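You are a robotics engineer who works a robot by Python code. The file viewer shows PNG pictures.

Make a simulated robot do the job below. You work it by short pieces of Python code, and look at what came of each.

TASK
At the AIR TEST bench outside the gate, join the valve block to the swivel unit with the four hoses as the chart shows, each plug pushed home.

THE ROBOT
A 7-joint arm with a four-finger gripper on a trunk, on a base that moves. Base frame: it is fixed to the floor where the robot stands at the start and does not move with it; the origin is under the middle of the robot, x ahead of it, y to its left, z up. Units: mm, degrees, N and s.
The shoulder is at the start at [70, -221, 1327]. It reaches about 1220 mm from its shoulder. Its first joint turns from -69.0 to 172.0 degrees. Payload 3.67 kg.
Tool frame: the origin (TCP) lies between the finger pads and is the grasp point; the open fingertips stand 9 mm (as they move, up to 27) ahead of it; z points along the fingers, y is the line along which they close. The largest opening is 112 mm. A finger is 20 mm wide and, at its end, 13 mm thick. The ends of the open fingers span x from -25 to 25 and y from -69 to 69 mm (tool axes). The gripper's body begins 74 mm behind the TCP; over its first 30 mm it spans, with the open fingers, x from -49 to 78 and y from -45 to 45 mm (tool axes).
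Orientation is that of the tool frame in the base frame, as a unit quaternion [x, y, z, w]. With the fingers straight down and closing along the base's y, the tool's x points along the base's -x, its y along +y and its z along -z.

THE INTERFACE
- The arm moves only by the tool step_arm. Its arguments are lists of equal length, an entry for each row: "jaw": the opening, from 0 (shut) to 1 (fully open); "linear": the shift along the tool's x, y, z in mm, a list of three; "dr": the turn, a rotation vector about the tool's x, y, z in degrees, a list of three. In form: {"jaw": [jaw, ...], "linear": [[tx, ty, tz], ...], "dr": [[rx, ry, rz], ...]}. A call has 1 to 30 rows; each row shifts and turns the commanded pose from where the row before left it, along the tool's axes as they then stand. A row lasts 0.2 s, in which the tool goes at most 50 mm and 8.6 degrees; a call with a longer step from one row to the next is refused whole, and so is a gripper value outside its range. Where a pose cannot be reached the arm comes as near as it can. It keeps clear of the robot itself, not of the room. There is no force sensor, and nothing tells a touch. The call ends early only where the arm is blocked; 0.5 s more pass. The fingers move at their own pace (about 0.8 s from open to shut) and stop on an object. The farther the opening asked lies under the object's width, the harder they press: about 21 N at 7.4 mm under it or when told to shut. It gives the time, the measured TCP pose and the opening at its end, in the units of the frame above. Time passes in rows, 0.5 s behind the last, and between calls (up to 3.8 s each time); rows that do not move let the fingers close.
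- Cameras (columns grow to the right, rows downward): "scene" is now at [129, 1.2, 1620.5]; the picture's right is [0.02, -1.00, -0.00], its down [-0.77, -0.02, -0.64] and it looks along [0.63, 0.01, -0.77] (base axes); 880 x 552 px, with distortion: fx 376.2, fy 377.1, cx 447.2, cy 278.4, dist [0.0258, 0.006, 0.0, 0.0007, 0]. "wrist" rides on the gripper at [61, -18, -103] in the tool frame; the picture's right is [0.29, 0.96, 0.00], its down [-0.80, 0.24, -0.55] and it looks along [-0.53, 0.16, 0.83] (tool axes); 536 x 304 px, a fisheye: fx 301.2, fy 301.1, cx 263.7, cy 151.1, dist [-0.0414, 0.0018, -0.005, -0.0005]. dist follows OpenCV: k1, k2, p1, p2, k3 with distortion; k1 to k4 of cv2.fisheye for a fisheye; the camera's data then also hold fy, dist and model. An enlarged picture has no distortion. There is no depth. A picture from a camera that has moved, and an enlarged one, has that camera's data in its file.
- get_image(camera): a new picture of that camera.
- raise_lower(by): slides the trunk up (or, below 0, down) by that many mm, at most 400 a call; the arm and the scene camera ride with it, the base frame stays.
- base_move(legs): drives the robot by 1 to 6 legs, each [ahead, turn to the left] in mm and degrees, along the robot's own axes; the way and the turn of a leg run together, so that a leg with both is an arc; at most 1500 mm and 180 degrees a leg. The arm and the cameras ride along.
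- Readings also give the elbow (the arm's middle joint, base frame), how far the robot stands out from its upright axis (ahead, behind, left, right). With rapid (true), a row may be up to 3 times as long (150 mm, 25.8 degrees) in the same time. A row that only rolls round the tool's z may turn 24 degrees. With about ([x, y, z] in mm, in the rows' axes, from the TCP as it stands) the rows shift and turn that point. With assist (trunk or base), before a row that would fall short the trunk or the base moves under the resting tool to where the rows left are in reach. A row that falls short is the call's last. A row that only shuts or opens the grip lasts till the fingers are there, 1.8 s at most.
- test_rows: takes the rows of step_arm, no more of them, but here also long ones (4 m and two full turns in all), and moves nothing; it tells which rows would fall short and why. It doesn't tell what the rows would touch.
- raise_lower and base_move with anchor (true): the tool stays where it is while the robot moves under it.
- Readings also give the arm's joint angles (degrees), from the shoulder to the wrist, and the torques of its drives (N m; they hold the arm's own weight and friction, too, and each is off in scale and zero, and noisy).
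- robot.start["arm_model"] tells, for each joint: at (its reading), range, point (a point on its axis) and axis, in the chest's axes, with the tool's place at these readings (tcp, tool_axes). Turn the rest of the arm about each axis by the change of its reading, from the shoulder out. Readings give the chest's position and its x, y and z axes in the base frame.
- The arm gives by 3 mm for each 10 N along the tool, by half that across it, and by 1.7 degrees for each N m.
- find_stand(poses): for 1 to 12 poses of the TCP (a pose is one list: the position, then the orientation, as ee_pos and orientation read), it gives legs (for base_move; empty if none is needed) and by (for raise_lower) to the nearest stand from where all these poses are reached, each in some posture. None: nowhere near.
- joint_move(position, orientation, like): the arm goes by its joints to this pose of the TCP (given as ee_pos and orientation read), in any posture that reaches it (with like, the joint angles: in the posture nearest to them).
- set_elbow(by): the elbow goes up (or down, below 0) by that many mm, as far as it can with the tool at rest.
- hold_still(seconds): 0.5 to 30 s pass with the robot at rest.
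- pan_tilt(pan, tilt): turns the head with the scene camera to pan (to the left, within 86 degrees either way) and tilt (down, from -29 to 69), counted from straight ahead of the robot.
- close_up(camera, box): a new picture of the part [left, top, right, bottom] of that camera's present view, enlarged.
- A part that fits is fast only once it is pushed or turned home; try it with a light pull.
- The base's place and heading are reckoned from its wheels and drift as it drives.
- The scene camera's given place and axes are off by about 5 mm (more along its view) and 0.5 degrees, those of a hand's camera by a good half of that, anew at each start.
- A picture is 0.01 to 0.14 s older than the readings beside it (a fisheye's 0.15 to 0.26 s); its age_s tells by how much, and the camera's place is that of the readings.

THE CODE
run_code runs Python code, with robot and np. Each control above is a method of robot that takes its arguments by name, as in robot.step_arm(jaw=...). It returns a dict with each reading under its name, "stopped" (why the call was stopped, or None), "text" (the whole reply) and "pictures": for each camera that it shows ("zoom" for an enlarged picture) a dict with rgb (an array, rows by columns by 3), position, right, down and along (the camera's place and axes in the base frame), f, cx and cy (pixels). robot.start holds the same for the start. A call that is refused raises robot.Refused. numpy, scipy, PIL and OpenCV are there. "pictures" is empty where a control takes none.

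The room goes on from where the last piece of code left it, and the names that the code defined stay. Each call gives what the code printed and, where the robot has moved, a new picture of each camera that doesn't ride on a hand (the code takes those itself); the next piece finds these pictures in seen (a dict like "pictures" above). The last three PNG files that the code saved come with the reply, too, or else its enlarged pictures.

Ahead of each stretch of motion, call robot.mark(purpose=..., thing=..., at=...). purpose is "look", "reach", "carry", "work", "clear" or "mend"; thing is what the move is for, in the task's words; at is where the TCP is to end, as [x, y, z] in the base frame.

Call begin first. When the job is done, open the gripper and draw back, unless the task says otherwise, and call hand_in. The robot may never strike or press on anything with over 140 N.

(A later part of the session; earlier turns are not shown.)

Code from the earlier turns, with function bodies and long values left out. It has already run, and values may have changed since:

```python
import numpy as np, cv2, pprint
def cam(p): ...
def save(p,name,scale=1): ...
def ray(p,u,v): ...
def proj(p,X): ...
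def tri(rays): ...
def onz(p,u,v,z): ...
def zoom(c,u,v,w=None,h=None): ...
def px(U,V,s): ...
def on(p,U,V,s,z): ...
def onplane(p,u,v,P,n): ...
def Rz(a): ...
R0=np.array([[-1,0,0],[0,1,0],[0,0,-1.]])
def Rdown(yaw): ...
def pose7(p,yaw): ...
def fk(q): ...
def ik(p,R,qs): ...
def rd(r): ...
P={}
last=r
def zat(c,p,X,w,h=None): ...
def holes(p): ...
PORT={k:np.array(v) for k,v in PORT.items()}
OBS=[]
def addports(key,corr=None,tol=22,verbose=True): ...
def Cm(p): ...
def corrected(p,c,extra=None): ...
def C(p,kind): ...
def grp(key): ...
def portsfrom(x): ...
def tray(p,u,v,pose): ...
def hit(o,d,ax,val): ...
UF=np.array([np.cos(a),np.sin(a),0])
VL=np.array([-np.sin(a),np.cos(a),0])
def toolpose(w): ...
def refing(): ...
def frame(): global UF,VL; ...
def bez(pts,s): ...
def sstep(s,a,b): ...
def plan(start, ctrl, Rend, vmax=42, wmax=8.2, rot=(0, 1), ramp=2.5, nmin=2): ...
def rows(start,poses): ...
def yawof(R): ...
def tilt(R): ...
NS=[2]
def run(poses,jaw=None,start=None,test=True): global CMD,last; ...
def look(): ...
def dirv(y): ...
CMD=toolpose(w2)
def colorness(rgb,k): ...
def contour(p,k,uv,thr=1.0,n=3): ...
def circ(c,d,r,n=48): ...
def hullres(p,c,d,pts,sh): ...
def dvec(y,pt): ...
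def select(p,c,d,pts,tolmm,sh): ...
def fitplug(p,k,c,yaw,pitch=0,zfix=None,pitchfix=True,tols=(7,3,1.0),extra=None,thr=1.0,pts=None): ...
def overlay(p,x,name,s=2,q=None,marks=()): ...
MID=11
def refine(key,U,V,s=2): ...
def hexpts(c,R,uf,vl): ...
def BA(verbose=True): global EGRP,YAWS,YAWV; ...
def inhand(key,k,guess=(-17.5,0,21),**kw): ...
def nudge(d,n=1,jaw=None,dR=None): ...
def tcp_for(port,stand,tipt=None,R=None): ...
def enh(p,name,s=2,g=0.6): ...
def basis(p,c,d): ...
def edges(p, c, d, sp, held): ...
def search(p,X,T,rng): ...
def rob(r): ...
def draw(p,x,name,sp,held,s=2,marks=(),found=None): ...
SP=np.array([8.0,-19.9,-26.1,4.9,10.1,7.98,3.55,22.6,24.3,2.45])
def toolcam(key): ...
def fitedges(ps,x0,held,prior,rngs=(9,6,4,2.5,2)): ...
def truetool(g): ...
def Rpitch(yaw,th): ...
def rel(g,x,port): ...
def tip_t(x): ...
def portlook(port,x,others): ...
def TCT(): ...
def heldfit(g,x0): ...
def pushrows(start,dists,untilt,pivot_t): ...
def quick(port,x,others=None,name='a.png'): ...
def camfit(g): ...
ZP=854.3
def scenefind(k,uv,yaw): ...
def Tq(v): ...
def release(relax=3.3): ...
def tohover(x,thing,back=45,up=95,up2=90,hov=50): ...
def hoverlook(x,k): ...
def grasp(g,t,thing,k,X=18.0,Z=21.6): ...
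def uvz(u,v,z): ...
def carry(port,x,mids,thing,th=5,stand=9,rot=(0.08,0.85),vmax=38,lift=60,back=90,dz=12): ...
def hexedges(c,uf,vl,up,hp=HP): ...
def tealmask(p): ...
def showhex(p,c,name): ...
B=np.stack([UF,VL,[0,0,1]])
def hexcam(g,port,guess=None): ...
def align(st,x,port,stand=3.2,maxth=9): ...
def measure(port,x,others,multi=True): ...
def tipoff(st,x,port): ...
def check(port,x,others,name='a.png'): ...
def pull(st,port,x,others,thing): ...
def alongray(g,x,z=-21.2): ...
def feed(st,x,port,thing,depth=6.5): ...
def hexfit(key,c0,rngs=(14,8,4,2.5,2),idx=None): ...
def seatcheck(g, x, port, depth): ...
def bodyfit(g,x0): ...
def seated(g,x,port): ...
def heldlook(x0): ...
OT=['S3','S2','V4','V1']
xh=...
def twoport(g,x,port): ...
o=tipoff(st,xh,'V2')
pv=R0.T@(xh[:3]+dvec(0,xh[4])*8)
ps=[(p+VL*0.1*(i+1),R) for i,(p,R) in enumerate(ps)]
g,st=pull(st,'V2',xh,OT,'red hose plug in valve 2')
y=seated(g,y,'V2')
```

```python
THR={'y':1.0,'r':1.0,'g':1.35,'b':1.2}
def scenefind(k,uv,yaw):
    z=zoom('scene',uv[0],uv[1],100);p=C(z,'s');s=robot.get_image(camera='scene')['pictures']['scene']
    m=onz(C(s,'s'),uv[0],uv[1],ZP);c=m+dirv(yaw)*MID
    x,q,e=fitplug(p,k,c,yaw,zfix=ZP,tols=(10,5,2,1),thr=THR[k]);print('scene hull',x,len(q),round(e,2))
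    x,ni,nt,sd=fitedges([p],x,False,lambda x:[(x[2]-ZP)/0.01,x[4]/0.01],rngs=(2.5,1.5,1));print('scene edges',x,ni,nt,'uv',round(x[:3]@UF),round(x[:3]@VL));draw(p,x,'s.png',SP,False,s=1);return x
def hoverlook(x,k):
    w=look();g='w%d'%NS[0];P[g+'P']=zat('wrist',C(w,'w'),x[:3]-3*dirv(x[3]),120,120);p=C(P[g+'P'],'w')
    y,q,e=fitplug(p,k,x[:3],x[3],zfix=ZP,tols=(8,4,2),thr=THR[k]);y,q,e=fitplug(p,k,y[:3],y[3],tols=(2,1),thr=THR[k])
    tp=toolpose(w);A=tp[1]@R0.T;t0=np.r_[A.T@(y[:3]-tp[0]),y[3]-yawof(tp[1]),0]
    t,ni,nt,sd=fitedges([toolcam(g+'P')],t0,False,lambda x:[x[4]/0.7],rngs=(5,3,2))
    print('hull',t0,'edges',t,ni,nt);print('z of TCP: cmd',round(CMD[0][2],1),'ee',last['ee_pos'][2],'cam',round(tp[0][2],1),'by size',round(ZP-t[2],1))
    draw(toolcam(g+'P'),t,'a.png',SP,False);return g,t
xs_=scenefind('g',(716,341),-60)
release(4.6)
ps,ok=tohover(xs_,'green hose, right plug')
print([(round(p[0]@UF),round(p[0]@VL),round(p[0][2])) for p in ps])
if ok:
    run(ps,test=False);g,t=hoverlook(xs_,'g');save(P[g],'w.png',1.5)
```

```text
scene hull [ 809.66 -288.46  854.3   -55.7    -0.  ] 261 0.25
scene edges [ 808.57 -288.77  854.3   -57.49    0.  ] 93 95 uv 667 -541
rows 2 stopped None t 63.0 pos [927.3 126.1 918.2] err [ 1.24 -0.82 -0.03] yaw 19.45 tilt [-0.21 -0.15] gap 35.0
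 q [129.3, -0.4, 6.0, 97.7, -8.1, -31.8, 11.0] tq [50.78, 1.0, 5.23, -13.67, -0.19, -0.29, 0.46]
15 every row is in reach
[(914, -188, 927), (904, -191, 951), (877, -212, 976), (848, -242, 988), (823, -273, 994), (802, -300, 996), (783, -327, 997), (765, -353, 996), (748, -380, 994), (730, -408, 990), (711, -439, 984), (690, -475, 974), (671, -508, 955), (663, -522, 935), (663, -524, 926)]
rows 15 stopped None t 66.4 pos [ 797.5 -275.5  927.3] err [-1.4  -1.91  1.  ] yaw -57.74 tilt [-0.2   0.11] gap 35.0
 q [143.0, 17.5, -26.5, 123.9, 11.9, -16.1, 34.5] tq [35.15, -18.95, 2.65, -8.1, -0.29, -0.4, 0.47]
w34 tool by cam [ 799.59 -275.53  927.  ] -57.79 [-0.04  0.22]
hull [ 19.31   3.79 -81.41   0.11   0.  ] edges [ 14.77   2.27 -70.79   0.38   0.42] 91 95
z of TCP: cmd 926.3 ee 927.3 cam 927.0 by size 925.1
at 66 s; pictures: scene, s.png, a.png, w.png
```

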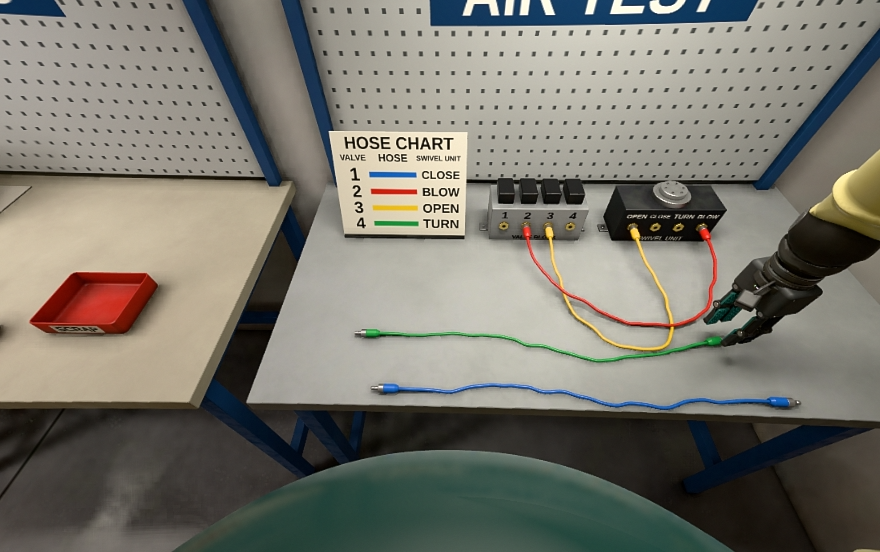

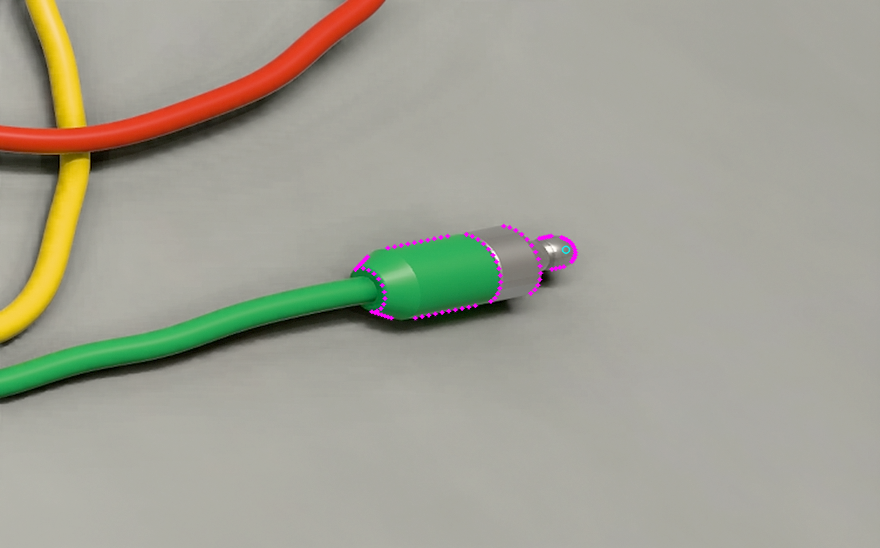

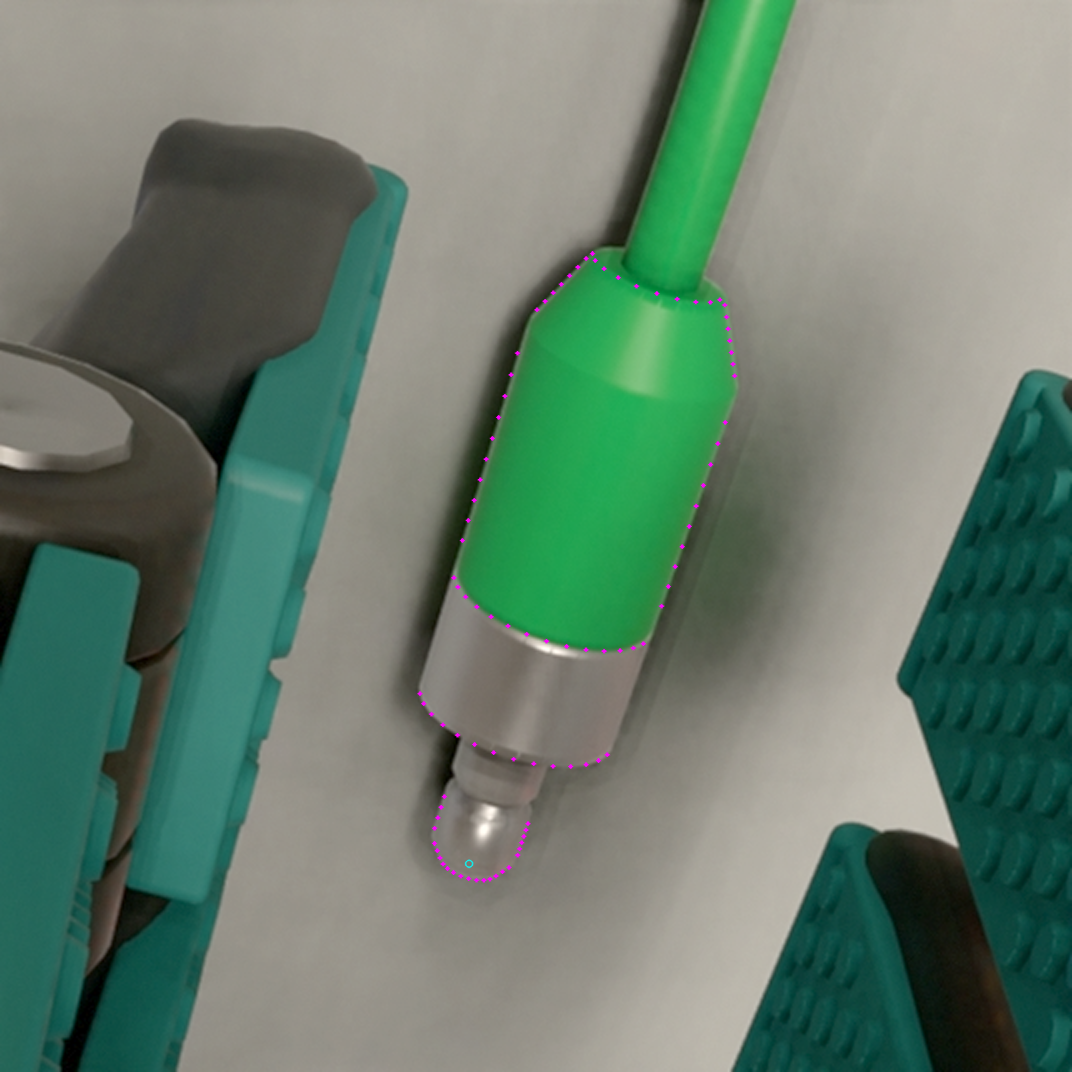

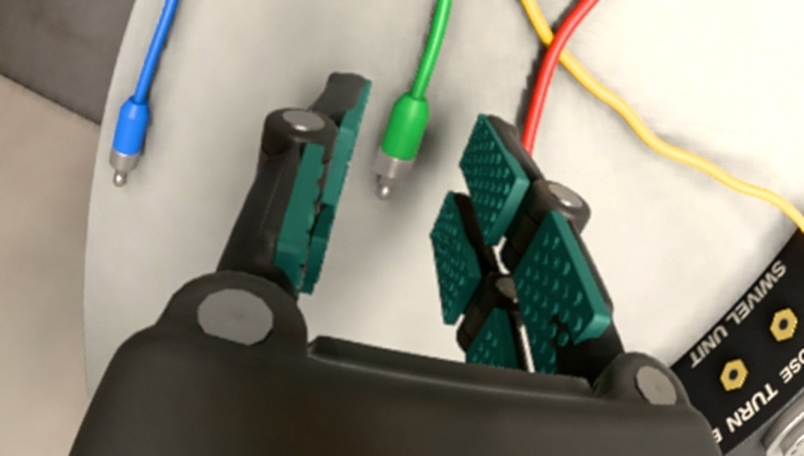

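```python
g,xh=grasp(g,t,'green hose, right plug','g',X=17.5,Z=21.3)
```

```text
ring [ 808.53 -286.8   854.24] move [  0.56   3.46 -50.44]
rows 6 stopped None t 68.4 pos [ 797.9 -269.8  876.6] err [-1.2   2.25  1.06] yaw -57.13 tilt [-0.11 -0.2 ] gap 16.0
 q [137.5, 19.7, -23.9, 122.8, 12.3, -11.4, 34.1] tq [37.1, -19.54, 2.35, -5.73, -0.38, -0.6, 0.49]
w35 tool by cam [ 799.79 -270.77  877.37] -57.24 [ 0.15 -0.19]
w35 held [ 18.25  -0.17 -21.4   -0.26  -0.26] 87 102
at 68 s; pictures: scene, a.png
```

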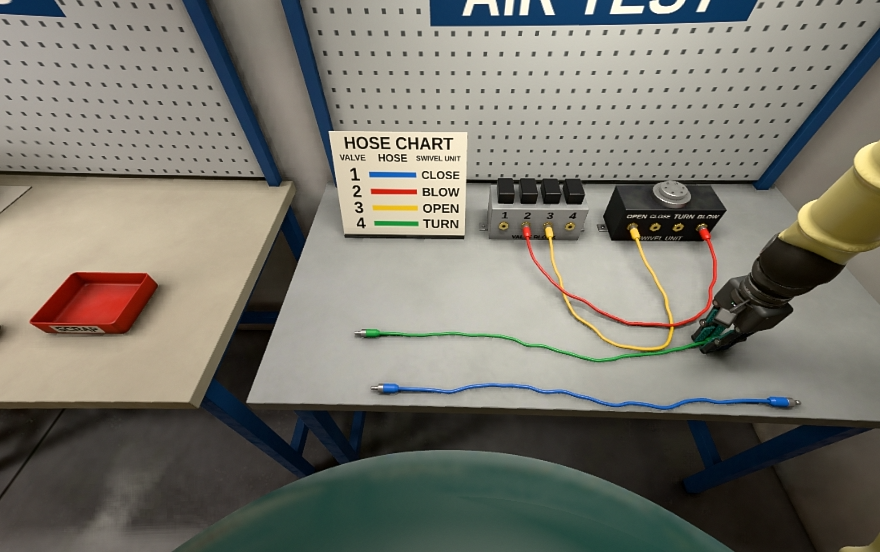

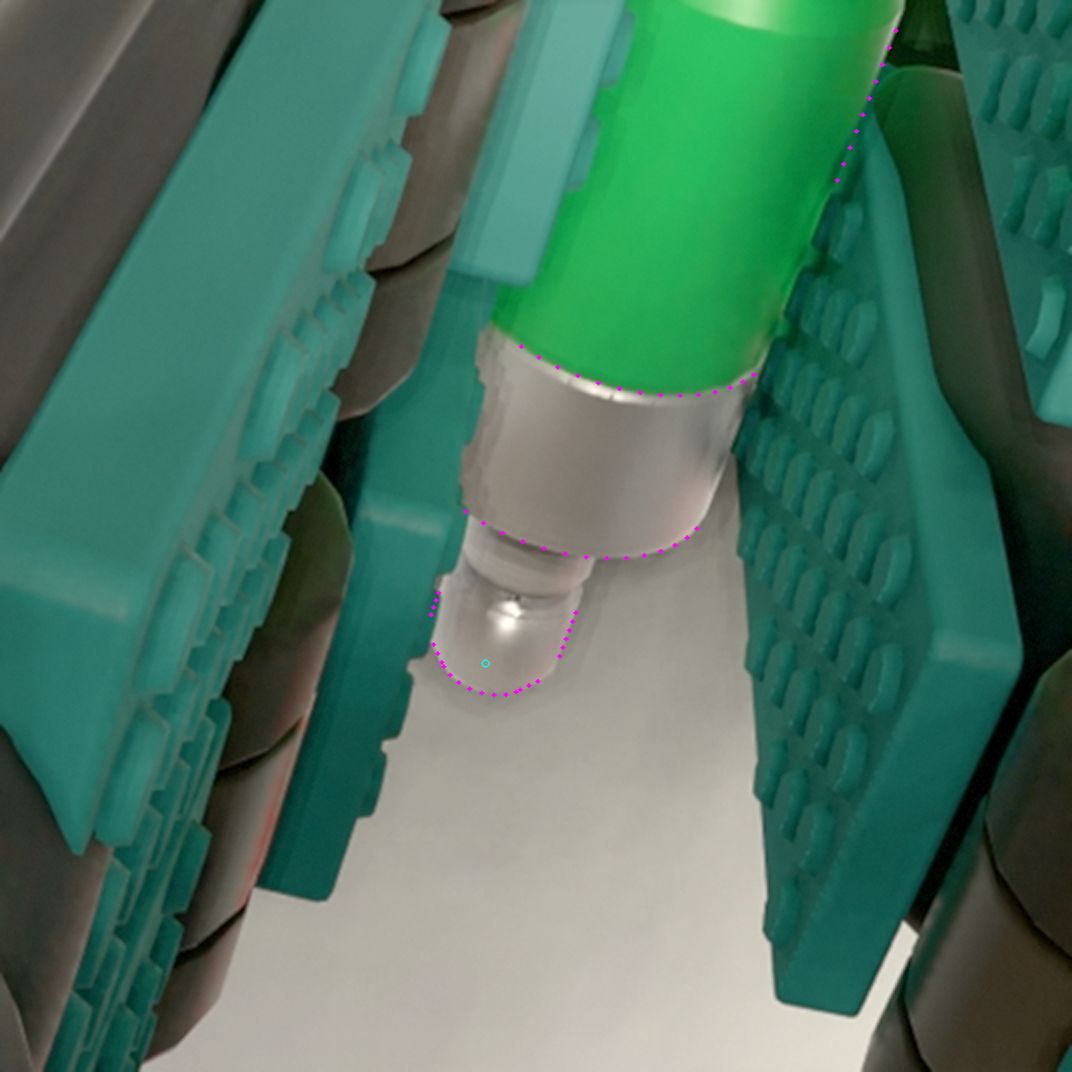

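```python
OT=['S2','V4','V1'];xg_=xh.copy()
if carry('S3',xh,[],'green hose, right plug to TURN',th=0,stand=8,back=110,dz=35,lift=90,rot=(0.08,0.75)):
    g,xh,st=measure('S3',xh,OT);save(P[g],'w.png',1.5)
```

```text
[(664, -521, 883, -77), (667, -522, 901, -76), (677, -523, 920, -69), (692, -526, 932, -61), (707, -528, 939, -53), (722, -530, 943, -45), (737, -532, 944, -37), (752, -533, 945, -29), (768, -535, 944, -21), (785, -537, 943, -13), (806, -538, 940, -5), (836, -540, 933, 0), (866, -541, 926, 0), (884, -542, 920, 0), (890, -542, 918, 0)]
every row is in reach
rows 15 stopped None t 71.8 pos [1019.  -216.3  918.6] err [-0.29 -1.16  0.21] yaw 19.23 tilt [ 0.15 -0.21] gap 16.0
 q [131.5, 26.3, -7.1, 92.6, -19.8, -36.1, -8.5] tq [48.89, -19.46, 5.43, -13.49, -0.57, -0.42, 0.4]
held [ 19.3    0.11 -22.87  -0.8    0.48] 87 102
w36 ports ['V4'] pose corr [-1.55 -0.29 -1.   -0.03  0.02  0.03] cost 2.2
 ports corr [-1.56  0.25 -1.  ]
w36 tip-port (u,v,z) [-8.87  0.8  -1.99] ring [-33.16   1.24  -2.28] plug yaw,pitch -1.0 0.7
w36 hex corr [-3.13 -0.19  1.76] 23 29
w36 tip-port (u,v,z) [-10.38   0.36   0.83] ring [-34.67   0.81   0.53] plug yaw,pitch -1.1 0.7
lag [-3.5   0.74  1.94] tilt [ 0.24 -0.21]
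at 72 s; pictures: scene, a.png, w.png
```

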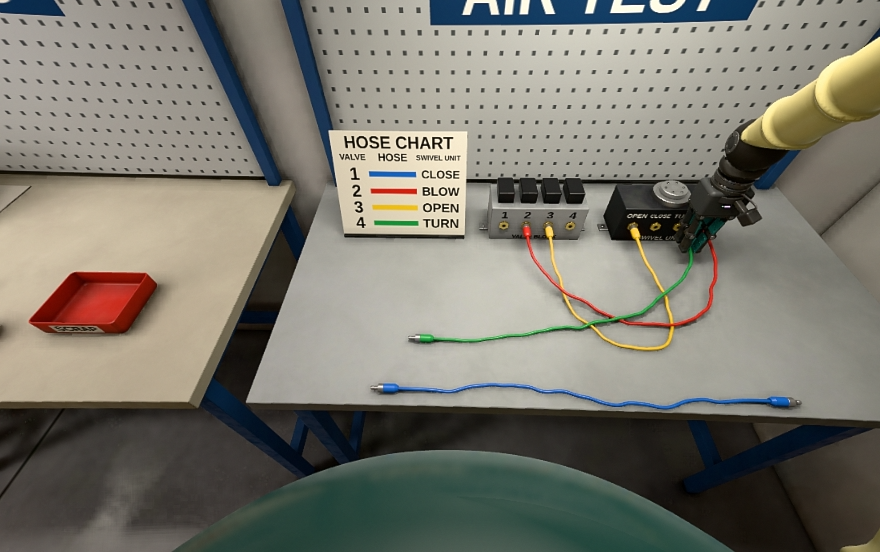

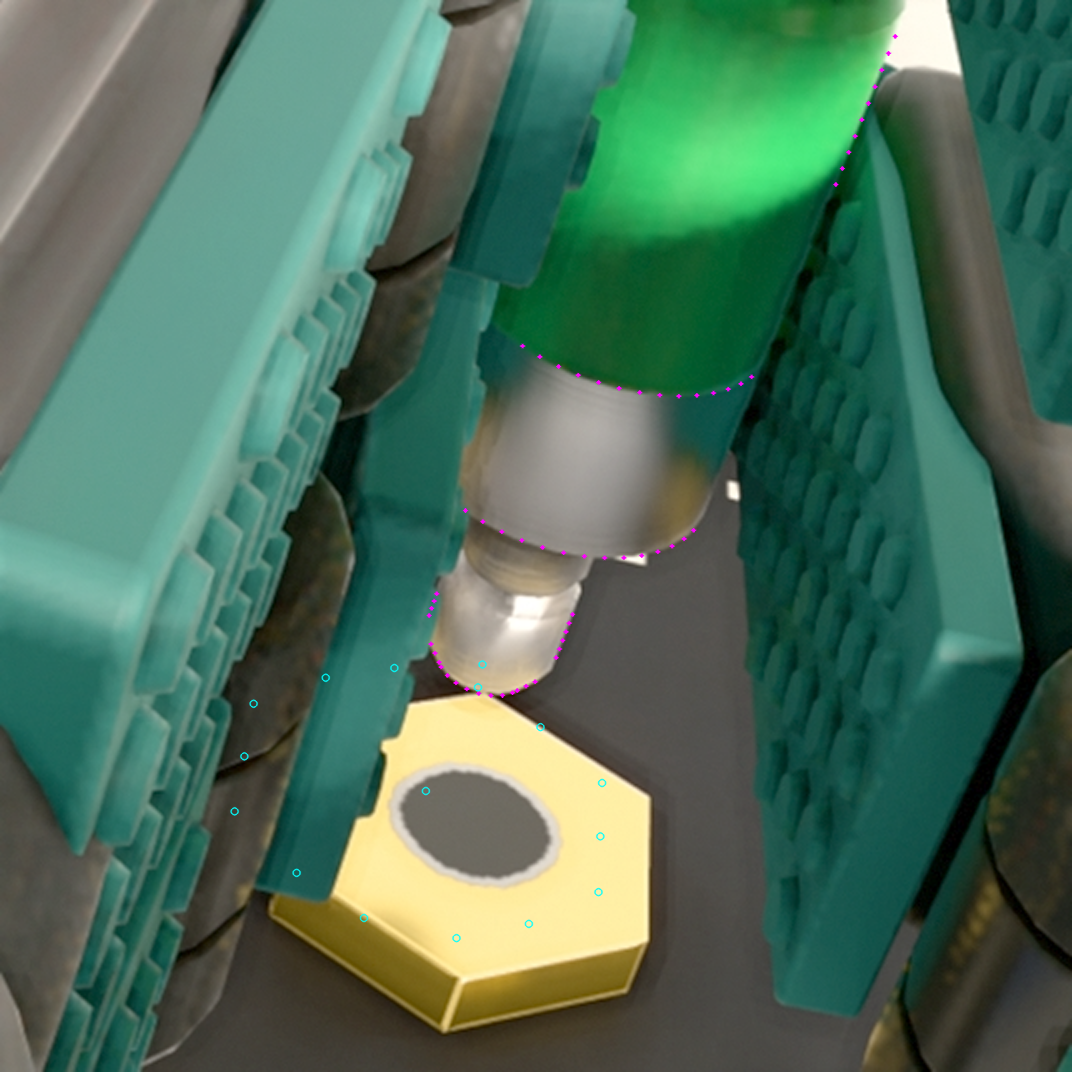

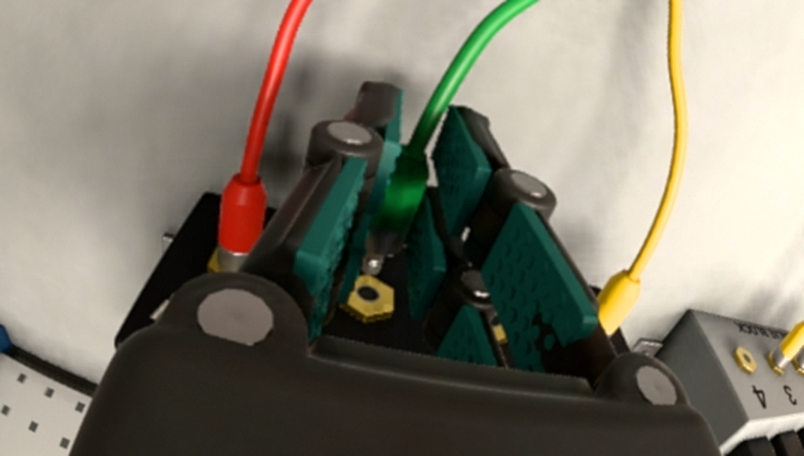

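```python
def initport(g,port,U,V):
    p=C(P[g+'Q'],'w');o,d=ray(p,*px(U,V,2));c=o+d*((PORT[port]-o)@d);return PORT[port]-c
xh=alongray(g,xh,-21.3);xh[3]=-0.4;xh[4]=0;print(xh)
EGRP[g]=np.r_[initport(g,'S3',475,825),0,0,0]
e,c,p=hexcam(g,'S3',EGRP[g][:3]);EGRP[g][:3]=e;rel(g,xh,'S3');showhex(p,c,'a.png')
st=twoport(g,xh,'S3');print('lag',B@(st[0]-CMD[0]))
```

```text
[ 18.34  -0.15 -21.3   -0.4    0.  ]
w36 hex corr [-3.28 -3.14  0.22] 66 67
w36 tip-port (u,v,z) [-11.49  -2.67   0.65] ring [-35.79  -2.39   0.56] plug yaw,pitch -0.7 0.2
w36 hex corr [-3.3  -3.15  0.24] 66 67
w36 ports ['S3', 'V4'] pose corr [-1.94 -3.86  0.19  0.03  0.03 -0.  ] cost 6.8
w36 tip-port (u,v,z) [-11.37  -2.46   0.59] ring [-35.67  -2.17   0.51] plug yaw,pitch -0.7 0.2
w36 tip-port (u,v,z) [-11.42  -2.5    0.61] ring [-35.72  -2.22   0.53] plug yaw,pitch -0.7 0.2
lag [-3.57 -2.05  0.37]
at 72 s; pictures: a.png
```

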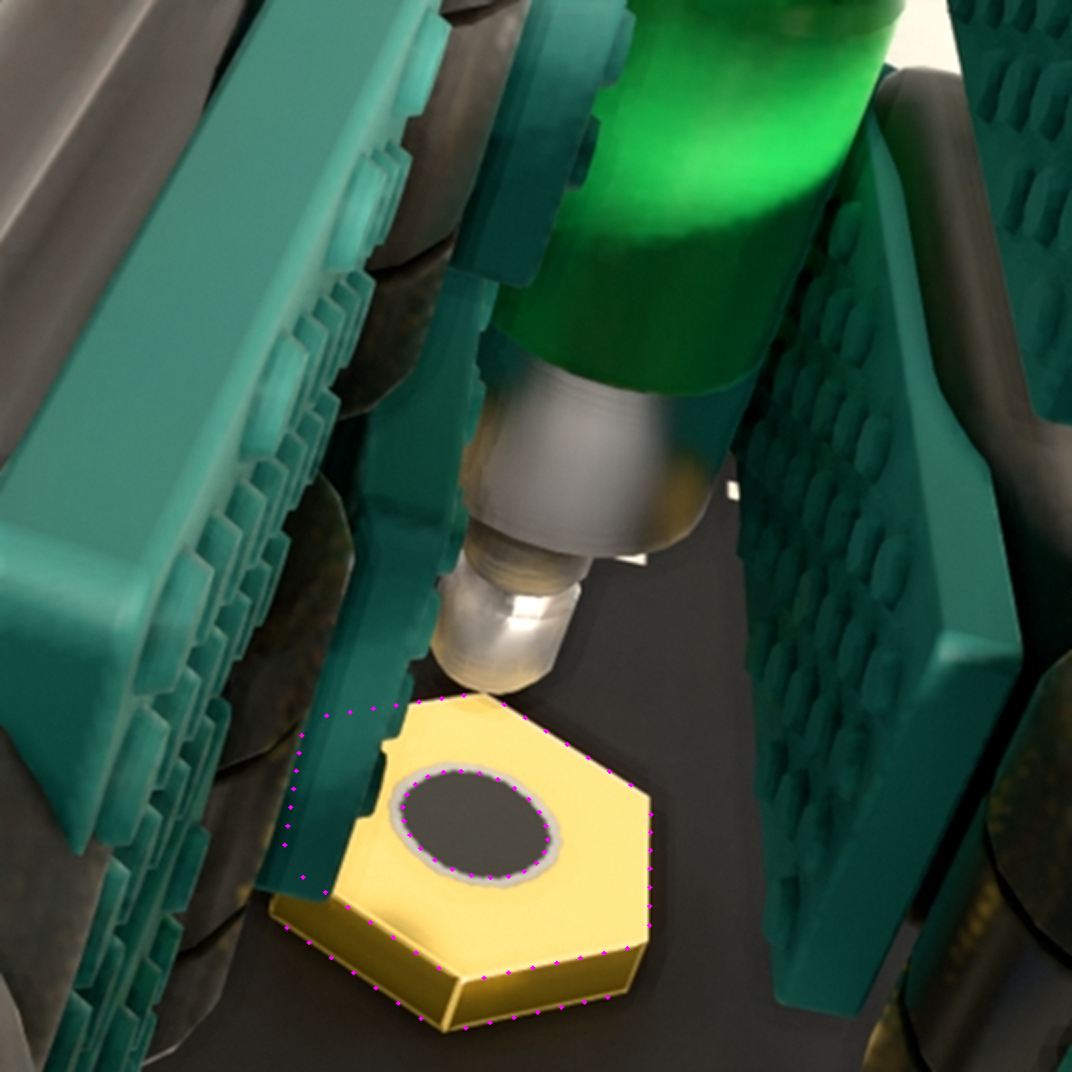

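```python
feed(st,xh,'S3','green hose plug into TURN')
g,st=check('S3',xh,OT);c,p=seatcheck(g,xh,'S3',4.3)
```

```text
rows 5 stopped None t 73.0 pos [1033.1 -208.9  919.3] err [0.42 1.05 1.15] yaw 18.89 tilt [0.09 0.13] gap 16.0
 q [130.1, 25.8, -6.1, 89.9, -19.1, -37.8, -8.3] tq [51.59, -21.02, 9.97, -18.08, 0.29, 0.76, 0.36]
w37 ports ['V4'] pose corr [ 1.25 -0.36 -0.96 -0.03 -0.01 -0.03] cost 1.8
w37 tip-port (u,v,z) [ 7.9   0.53 -0.01] ring [-16.4    0.9    0.02] plug yaw,pitch -0.9 -0.1
lag [1.5  0.66 0.19] tilt [0.14 0.07]
nut fit 14 16 shift from guess [-0.74  0.59  0.16] depth 5.04 tcp-cmd [-1.36 -0.56  0.04]
at 73 s; pictures: scene, a.png
```

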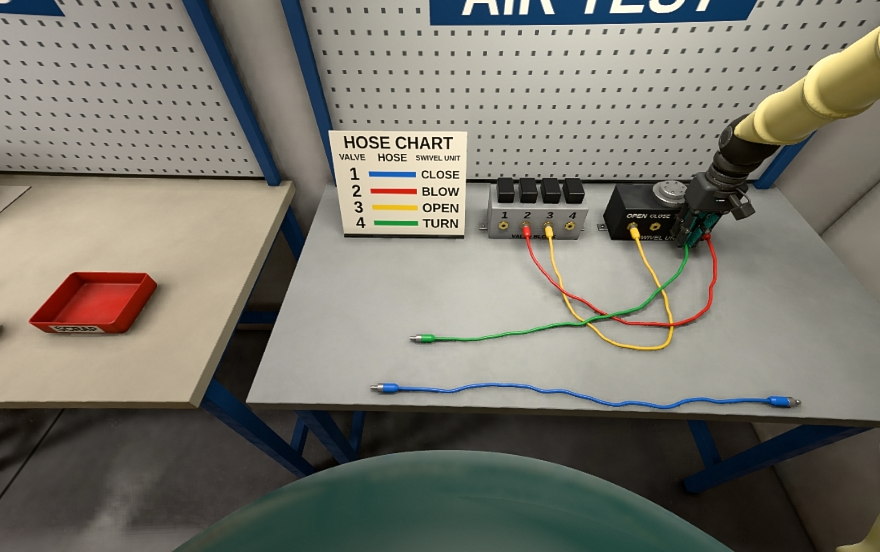

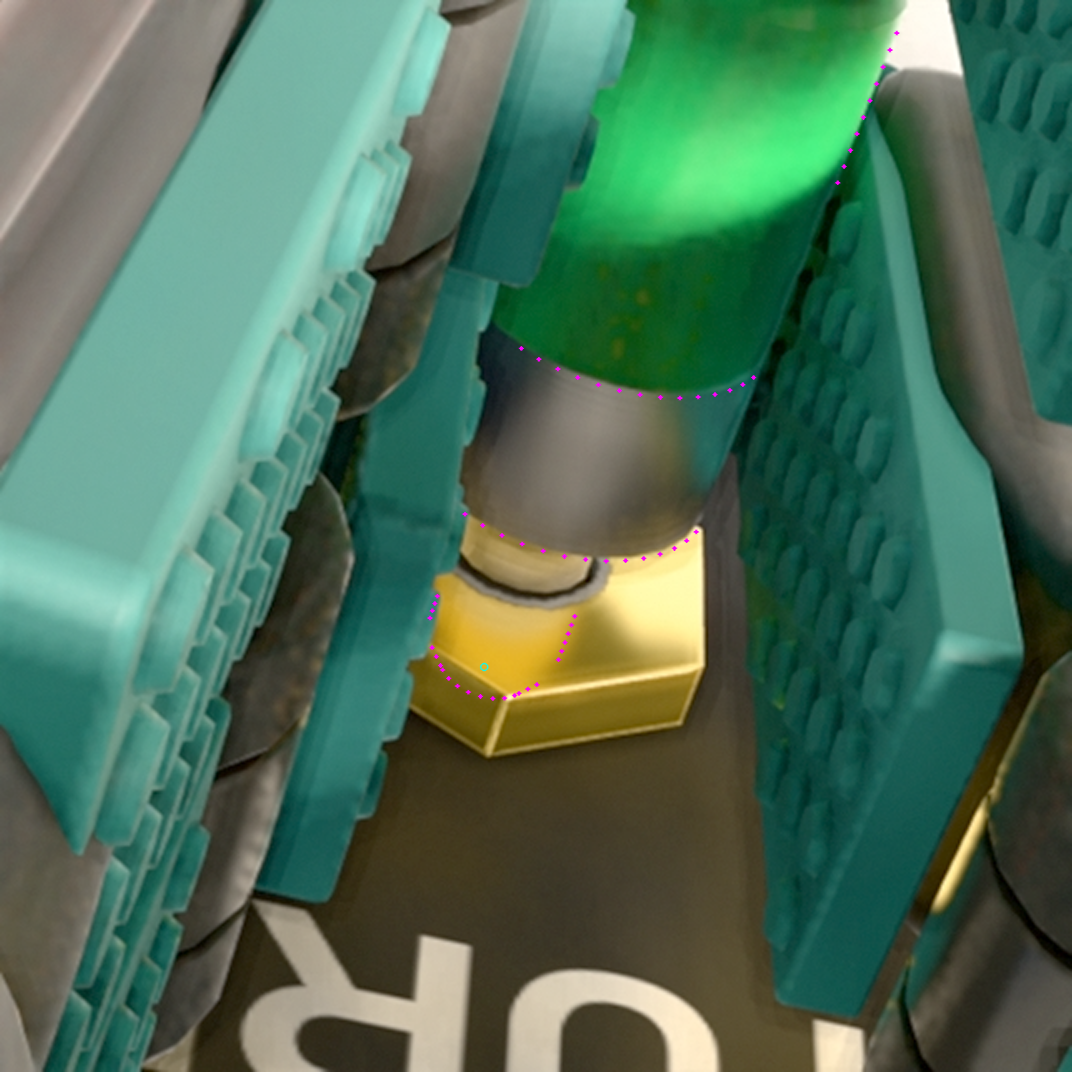

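```python
c,p=seatcheck(g,xh,'S3',7.7)
pv=R0.T@(xh[:3]+dvec(0,xh[4])*8)
run(pushrows(CMD,[3.5,8,12,14.5],[0,0.2,0.6,0.8],pv),test=False)
g,st=check('S3',xh,OT);y=seated(g,xh,'S3')
```

```text
nut fit 24 26 shift from guess [ 0.14 -0.2  -0.79] depth 7.56 tcp-cmd [1.16 0.18 0.98]
rows 4 stopped None t 74.3 pos [1040.1 -205.7  917.6] err [-5.98 -0.47 -0.18] yaw 19.0 tilt [0. 0.] gap 16.0
 q [129.2, 25.9, -5.5, 88.3, -18.8, -38.8, -8.7] tq [56.52, -25.37, 12.9, -29.66, 0.94, 4.19, 0.42]
w38 ports ['V4'] pose corr [-1.54 -0.17 -0.34 -0.01  0.01  0.03] cost 1.5
w38 tip-port (u,v,z) [14.41  1.16 -0.61] ring [-9.89  1.46 -0.56] plug yaw,pitch -0.7 -0.1
lag [-6.19  1.13 -0.02] tilt [0.03 0.1 ]
w38 body [ 17.8   -0.23 -21.69  -0.06  -0.64]
nut fit 19 20 shift from guess [-0.75 -0.09  1.04] depth 14.75 tcp-cmd [-5.32 -0.09  0.02]
at 74 s; pictures: scene, a.png
```

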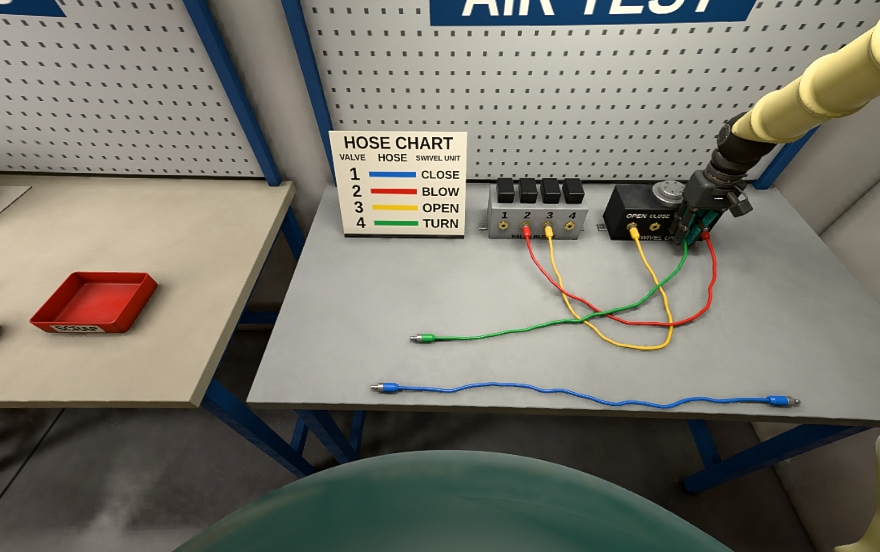

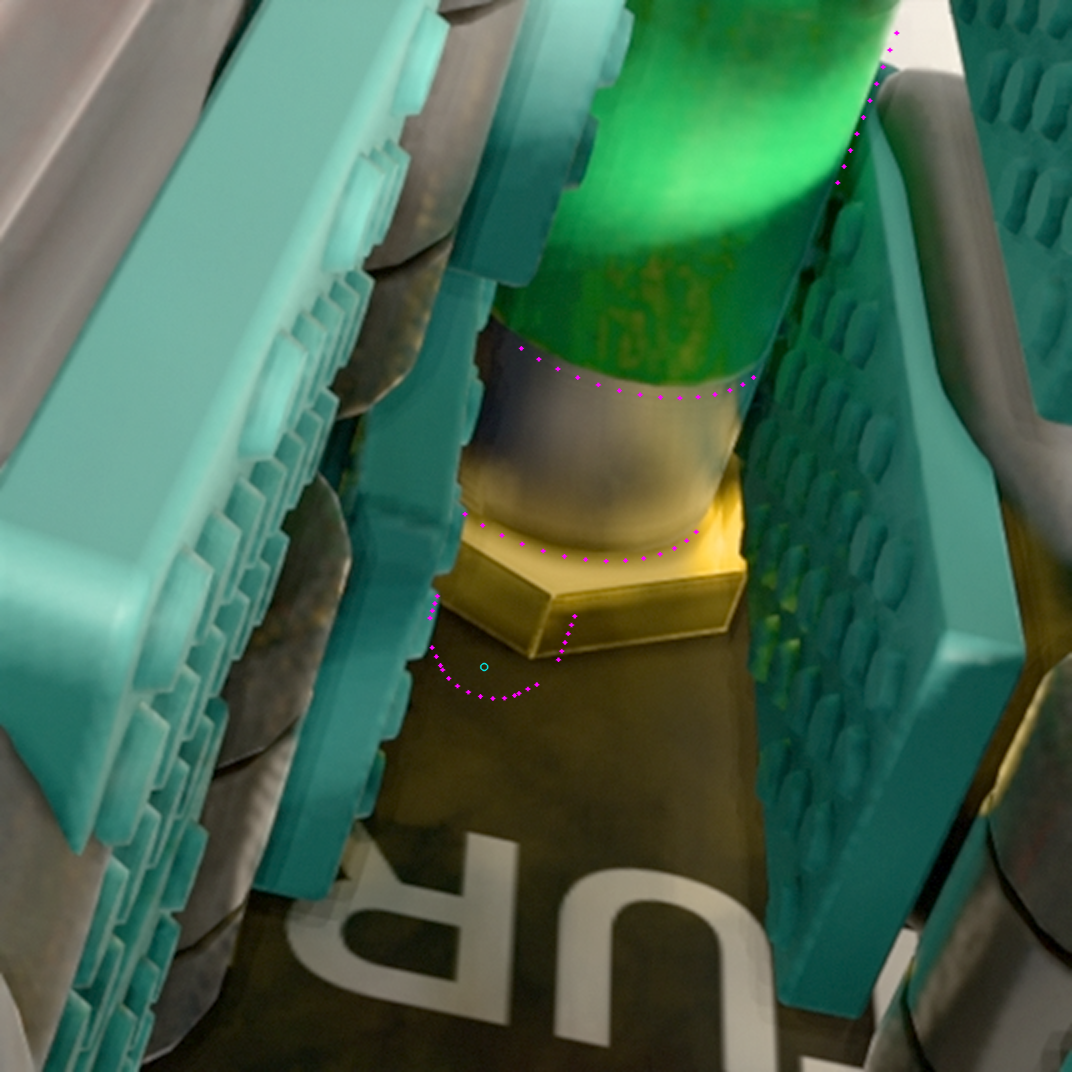

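```python
CMD=(CMD[0]+UF*3.2,CMD[1])   # bookkeeping only: the aim was 3 mm further on than my record
g,st=pull(st,'S3',xh,OT,'green hose plug in TURN');y=seated(g,y,'S3')
xs_=scenefind('g',(424,339),108)
```

```text
rows 3 stopped None t 75.4 pos [1039.9 -205.8  917.3] err [ 2.97  2.65 -0.85] yaw 19.23 tilt [ 0.21 -0.55] gap 16.0
 q [129.8, 25.8, -5.9, 89.3, -19.0, -37.6, -8.6] tq [49.15, -18.33, 7.45, -9.05, -0.17, -1.51, 0.28]
w39 ports ['V4'] pose corr [ 0.62 -0.09 -0.23 -0.01 -0.01 -0.02] cost 0.3
w39 tip-port (u,v,z) [16.04  1.9  -0.46] ring [-8.26  2.18 -0.65] plug yaw,pitch -0.7 0.5
lag [ 4.94  1.91 -0.66] tilt [ 0.23 -0.45]
w39 body [ 16.91  -0.16 -21.7    0.02  -0.48]
nut fit 20 20 shift from guess [-0.67 -0.19  1.07] depth 14.67 tcp-cmd [ 4.99 -0.06 -0.66]
scene hull [603.62 257.62 854.3  114.55   0.  ] 298 0.38
scene edges [603.57 257.45 854.3  113.5   -0.  ] 92 95 uv 655 42
at 75 s; pictures: scene, a.png, s.png
```

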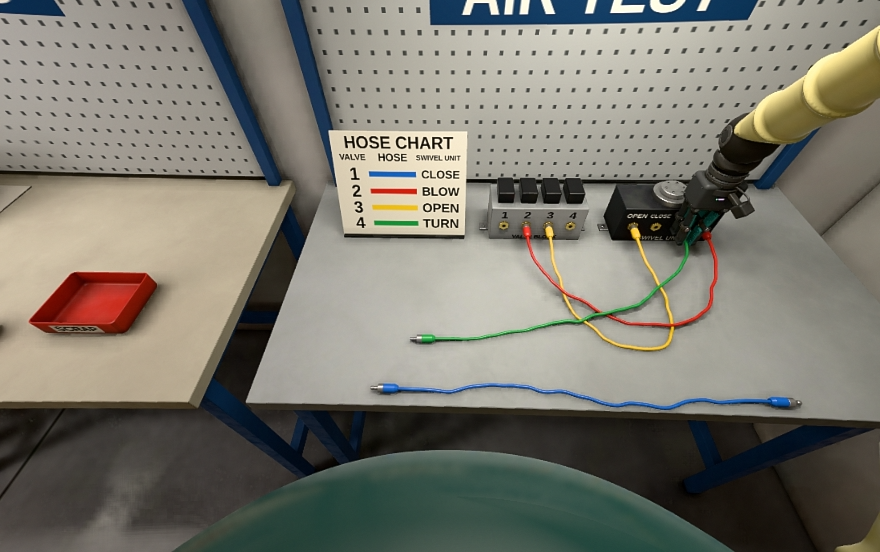

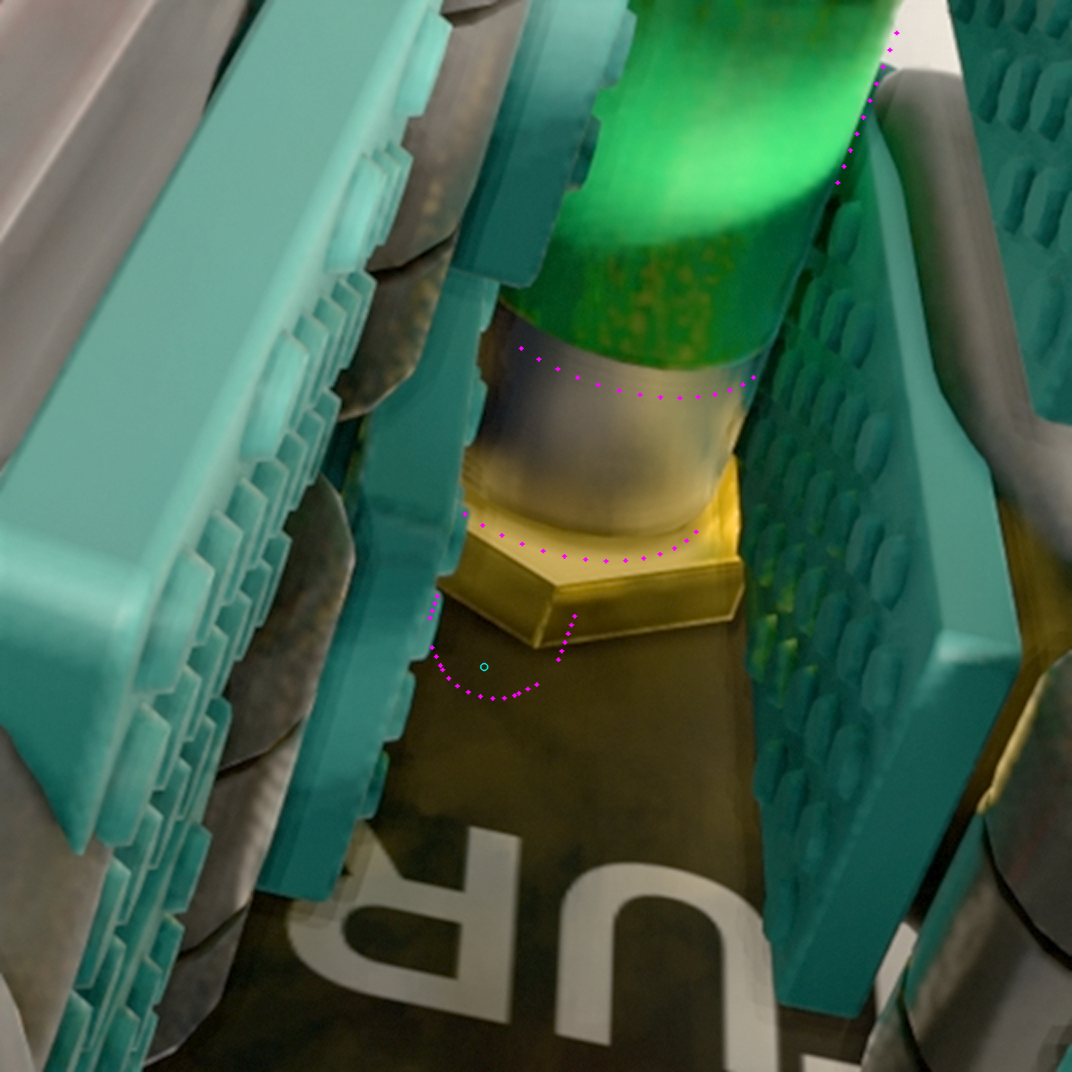

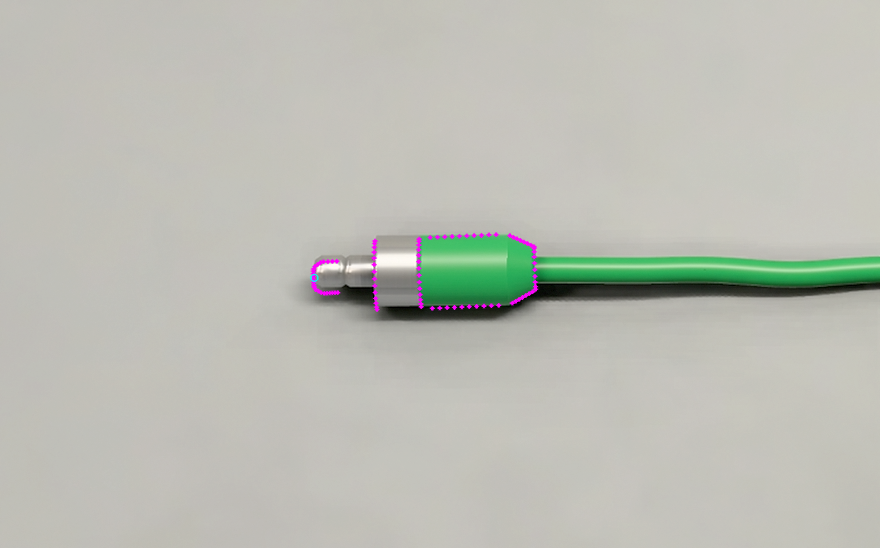

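```python
xs_[3]=111
release(5.3)
ps,ok=tohover(xs_,'green hose, left plug')
print([(round(p[0]@UF),round(p[0]@VL),round(p[0][2])) for p in ps])
if ok:
    run(ps+[ps[-1]],test=False);g,t=hoverlook(xs_,'g')
```

```text
rows 2 stopped None t 76.3 pos [1041.4 -205.6  918. ] err [-0.53  1.09 -0.15] yaw 19.23 tilt [ 0.13 -0.09] gap 34.9
 q [129.3, 25.7, -5.6, 88.6, -18.8, -38.5, -8.7] tq [50.59, -17.45, 6.34, -15.63, -0.57, -0.34, 0.41]
18 every row is in reach
[(912, -541, 927), (902, -535, 952), (878, -507, 974), (855, -468, 985), (834, -428, 991), (814, -387, 994), (796, -347, 996), (780, -310, 997), (766, -274, 996), (751, -238, 995), (737, -201, 993), (722, -163, 990), (706, -121, 985), (691, -78, 978), (676, -36, 968), (663, 3, 953), (656, 22, 935), (655, 24, 926)]
rows 19 stopped None t 80.3 pos [608.6 241.9 930.7] err [-1.42  1.26  4.4 ] yaw 111.35 tilt [ 0.03 -0.16] gap 34.9
 q [140.0, -10.3, 30.2, 125.4, -38.6, -18.8, -25.0] tq [38.61, 13.87, 5.39, -7.39, -0.53, -0.39, 0.34]
w40 tool by cam [608.95 239.64 930.24] 111.15 [ 0.01 -0.21]
hull [ 19.92  -3.03 -82.83  -0.42   0.  ] edges [ 18.63  -3.12 -79.69   0.24  -0.98] 70 90
z of TCP: cmd 926.3 ee 930.7 cam 930.2 by size 934.0
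at 80 s; pictures: scene, a.png
```

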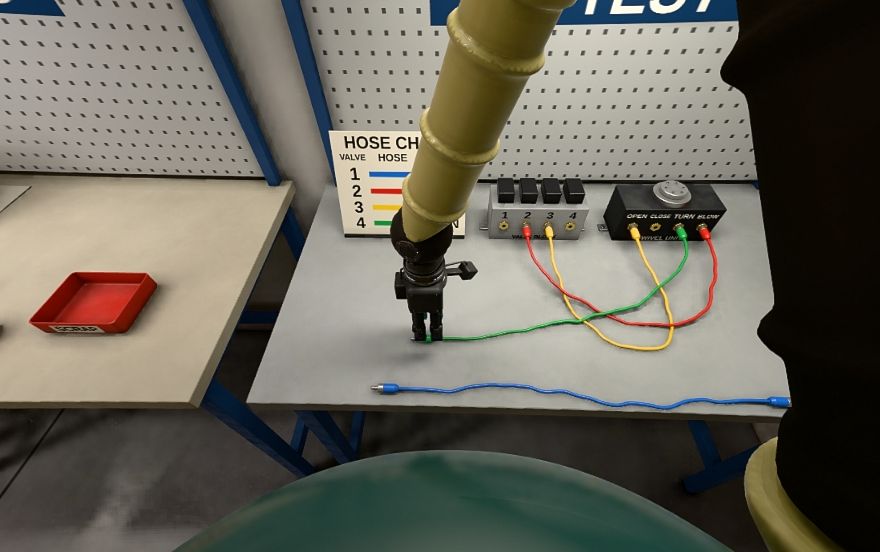

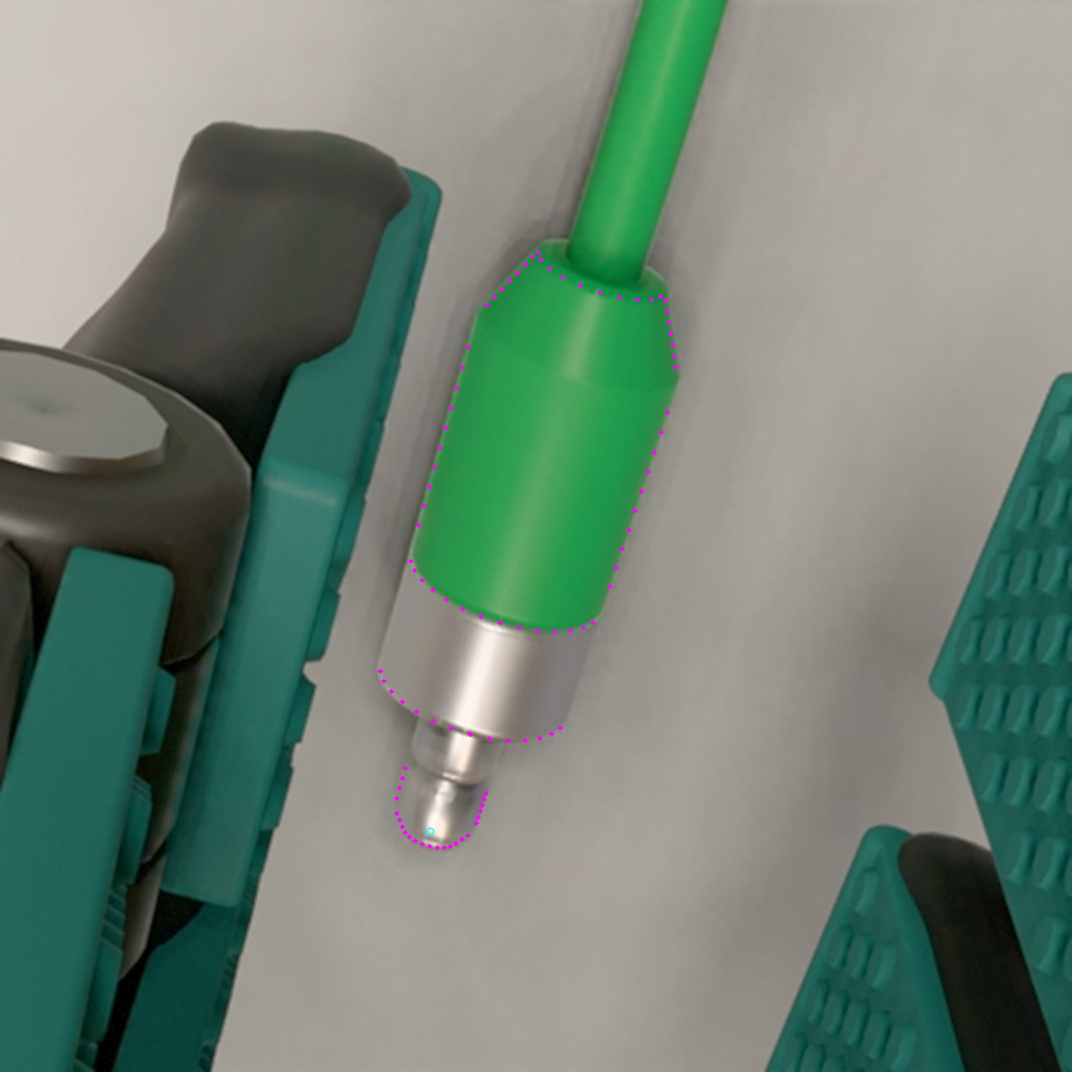

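```python
o=toolcam(g+'P')['position'];t0=t.copy();t0[:3]=o+(t[:3]-o)*(-76-o[2])/(t[2]-o[2]);t0[4]=0;t0[0]-=0.1
t,ni,nt,sd=fitedges([toolcam(g+'P')],t0,False,lambda x:[x[4]/0.2],rngs=(2.5,2,1.5));print(t,ni,nt);draw(toolcam(g+'P'),t,'b.png',SP,False)
if -78<t[2]<-74:
    CMD=(np.array([*CMD[0][:2],930.4]),CMD[1])
    g,xh=grasp(g,t,'green hose, left plug','g',X=17.6,Z=21.4)
```

```text
[ 17.71  -3.37 -77.58   0.22   0.09] 82 88
ring [605.63 258.51 854.36] move [  3.26   1.34 -55.4 ]
rows 6 stopped None t 82.2 pos [611.2 242.6 876.6] err [-0.84  0.48  0.84] yaw 111.35 tilt [0. 0.] gap 15.3
 q [135.4, -15.0, 26.7, 123.5, -39.5, -13.5, -24.0] tq [35.24, 11.44, 5.18, -6.87, -0.52, -0.46, 0.34]
w41 tool by cam [611.99 240.56 877.17] 111.3 [-0.01 -0.05]
w41 held [ 17.24  -0.19 -23.09  -1.36   0.  ] 55 77
at 82 s; pictures: scene, b.png, a.png
```

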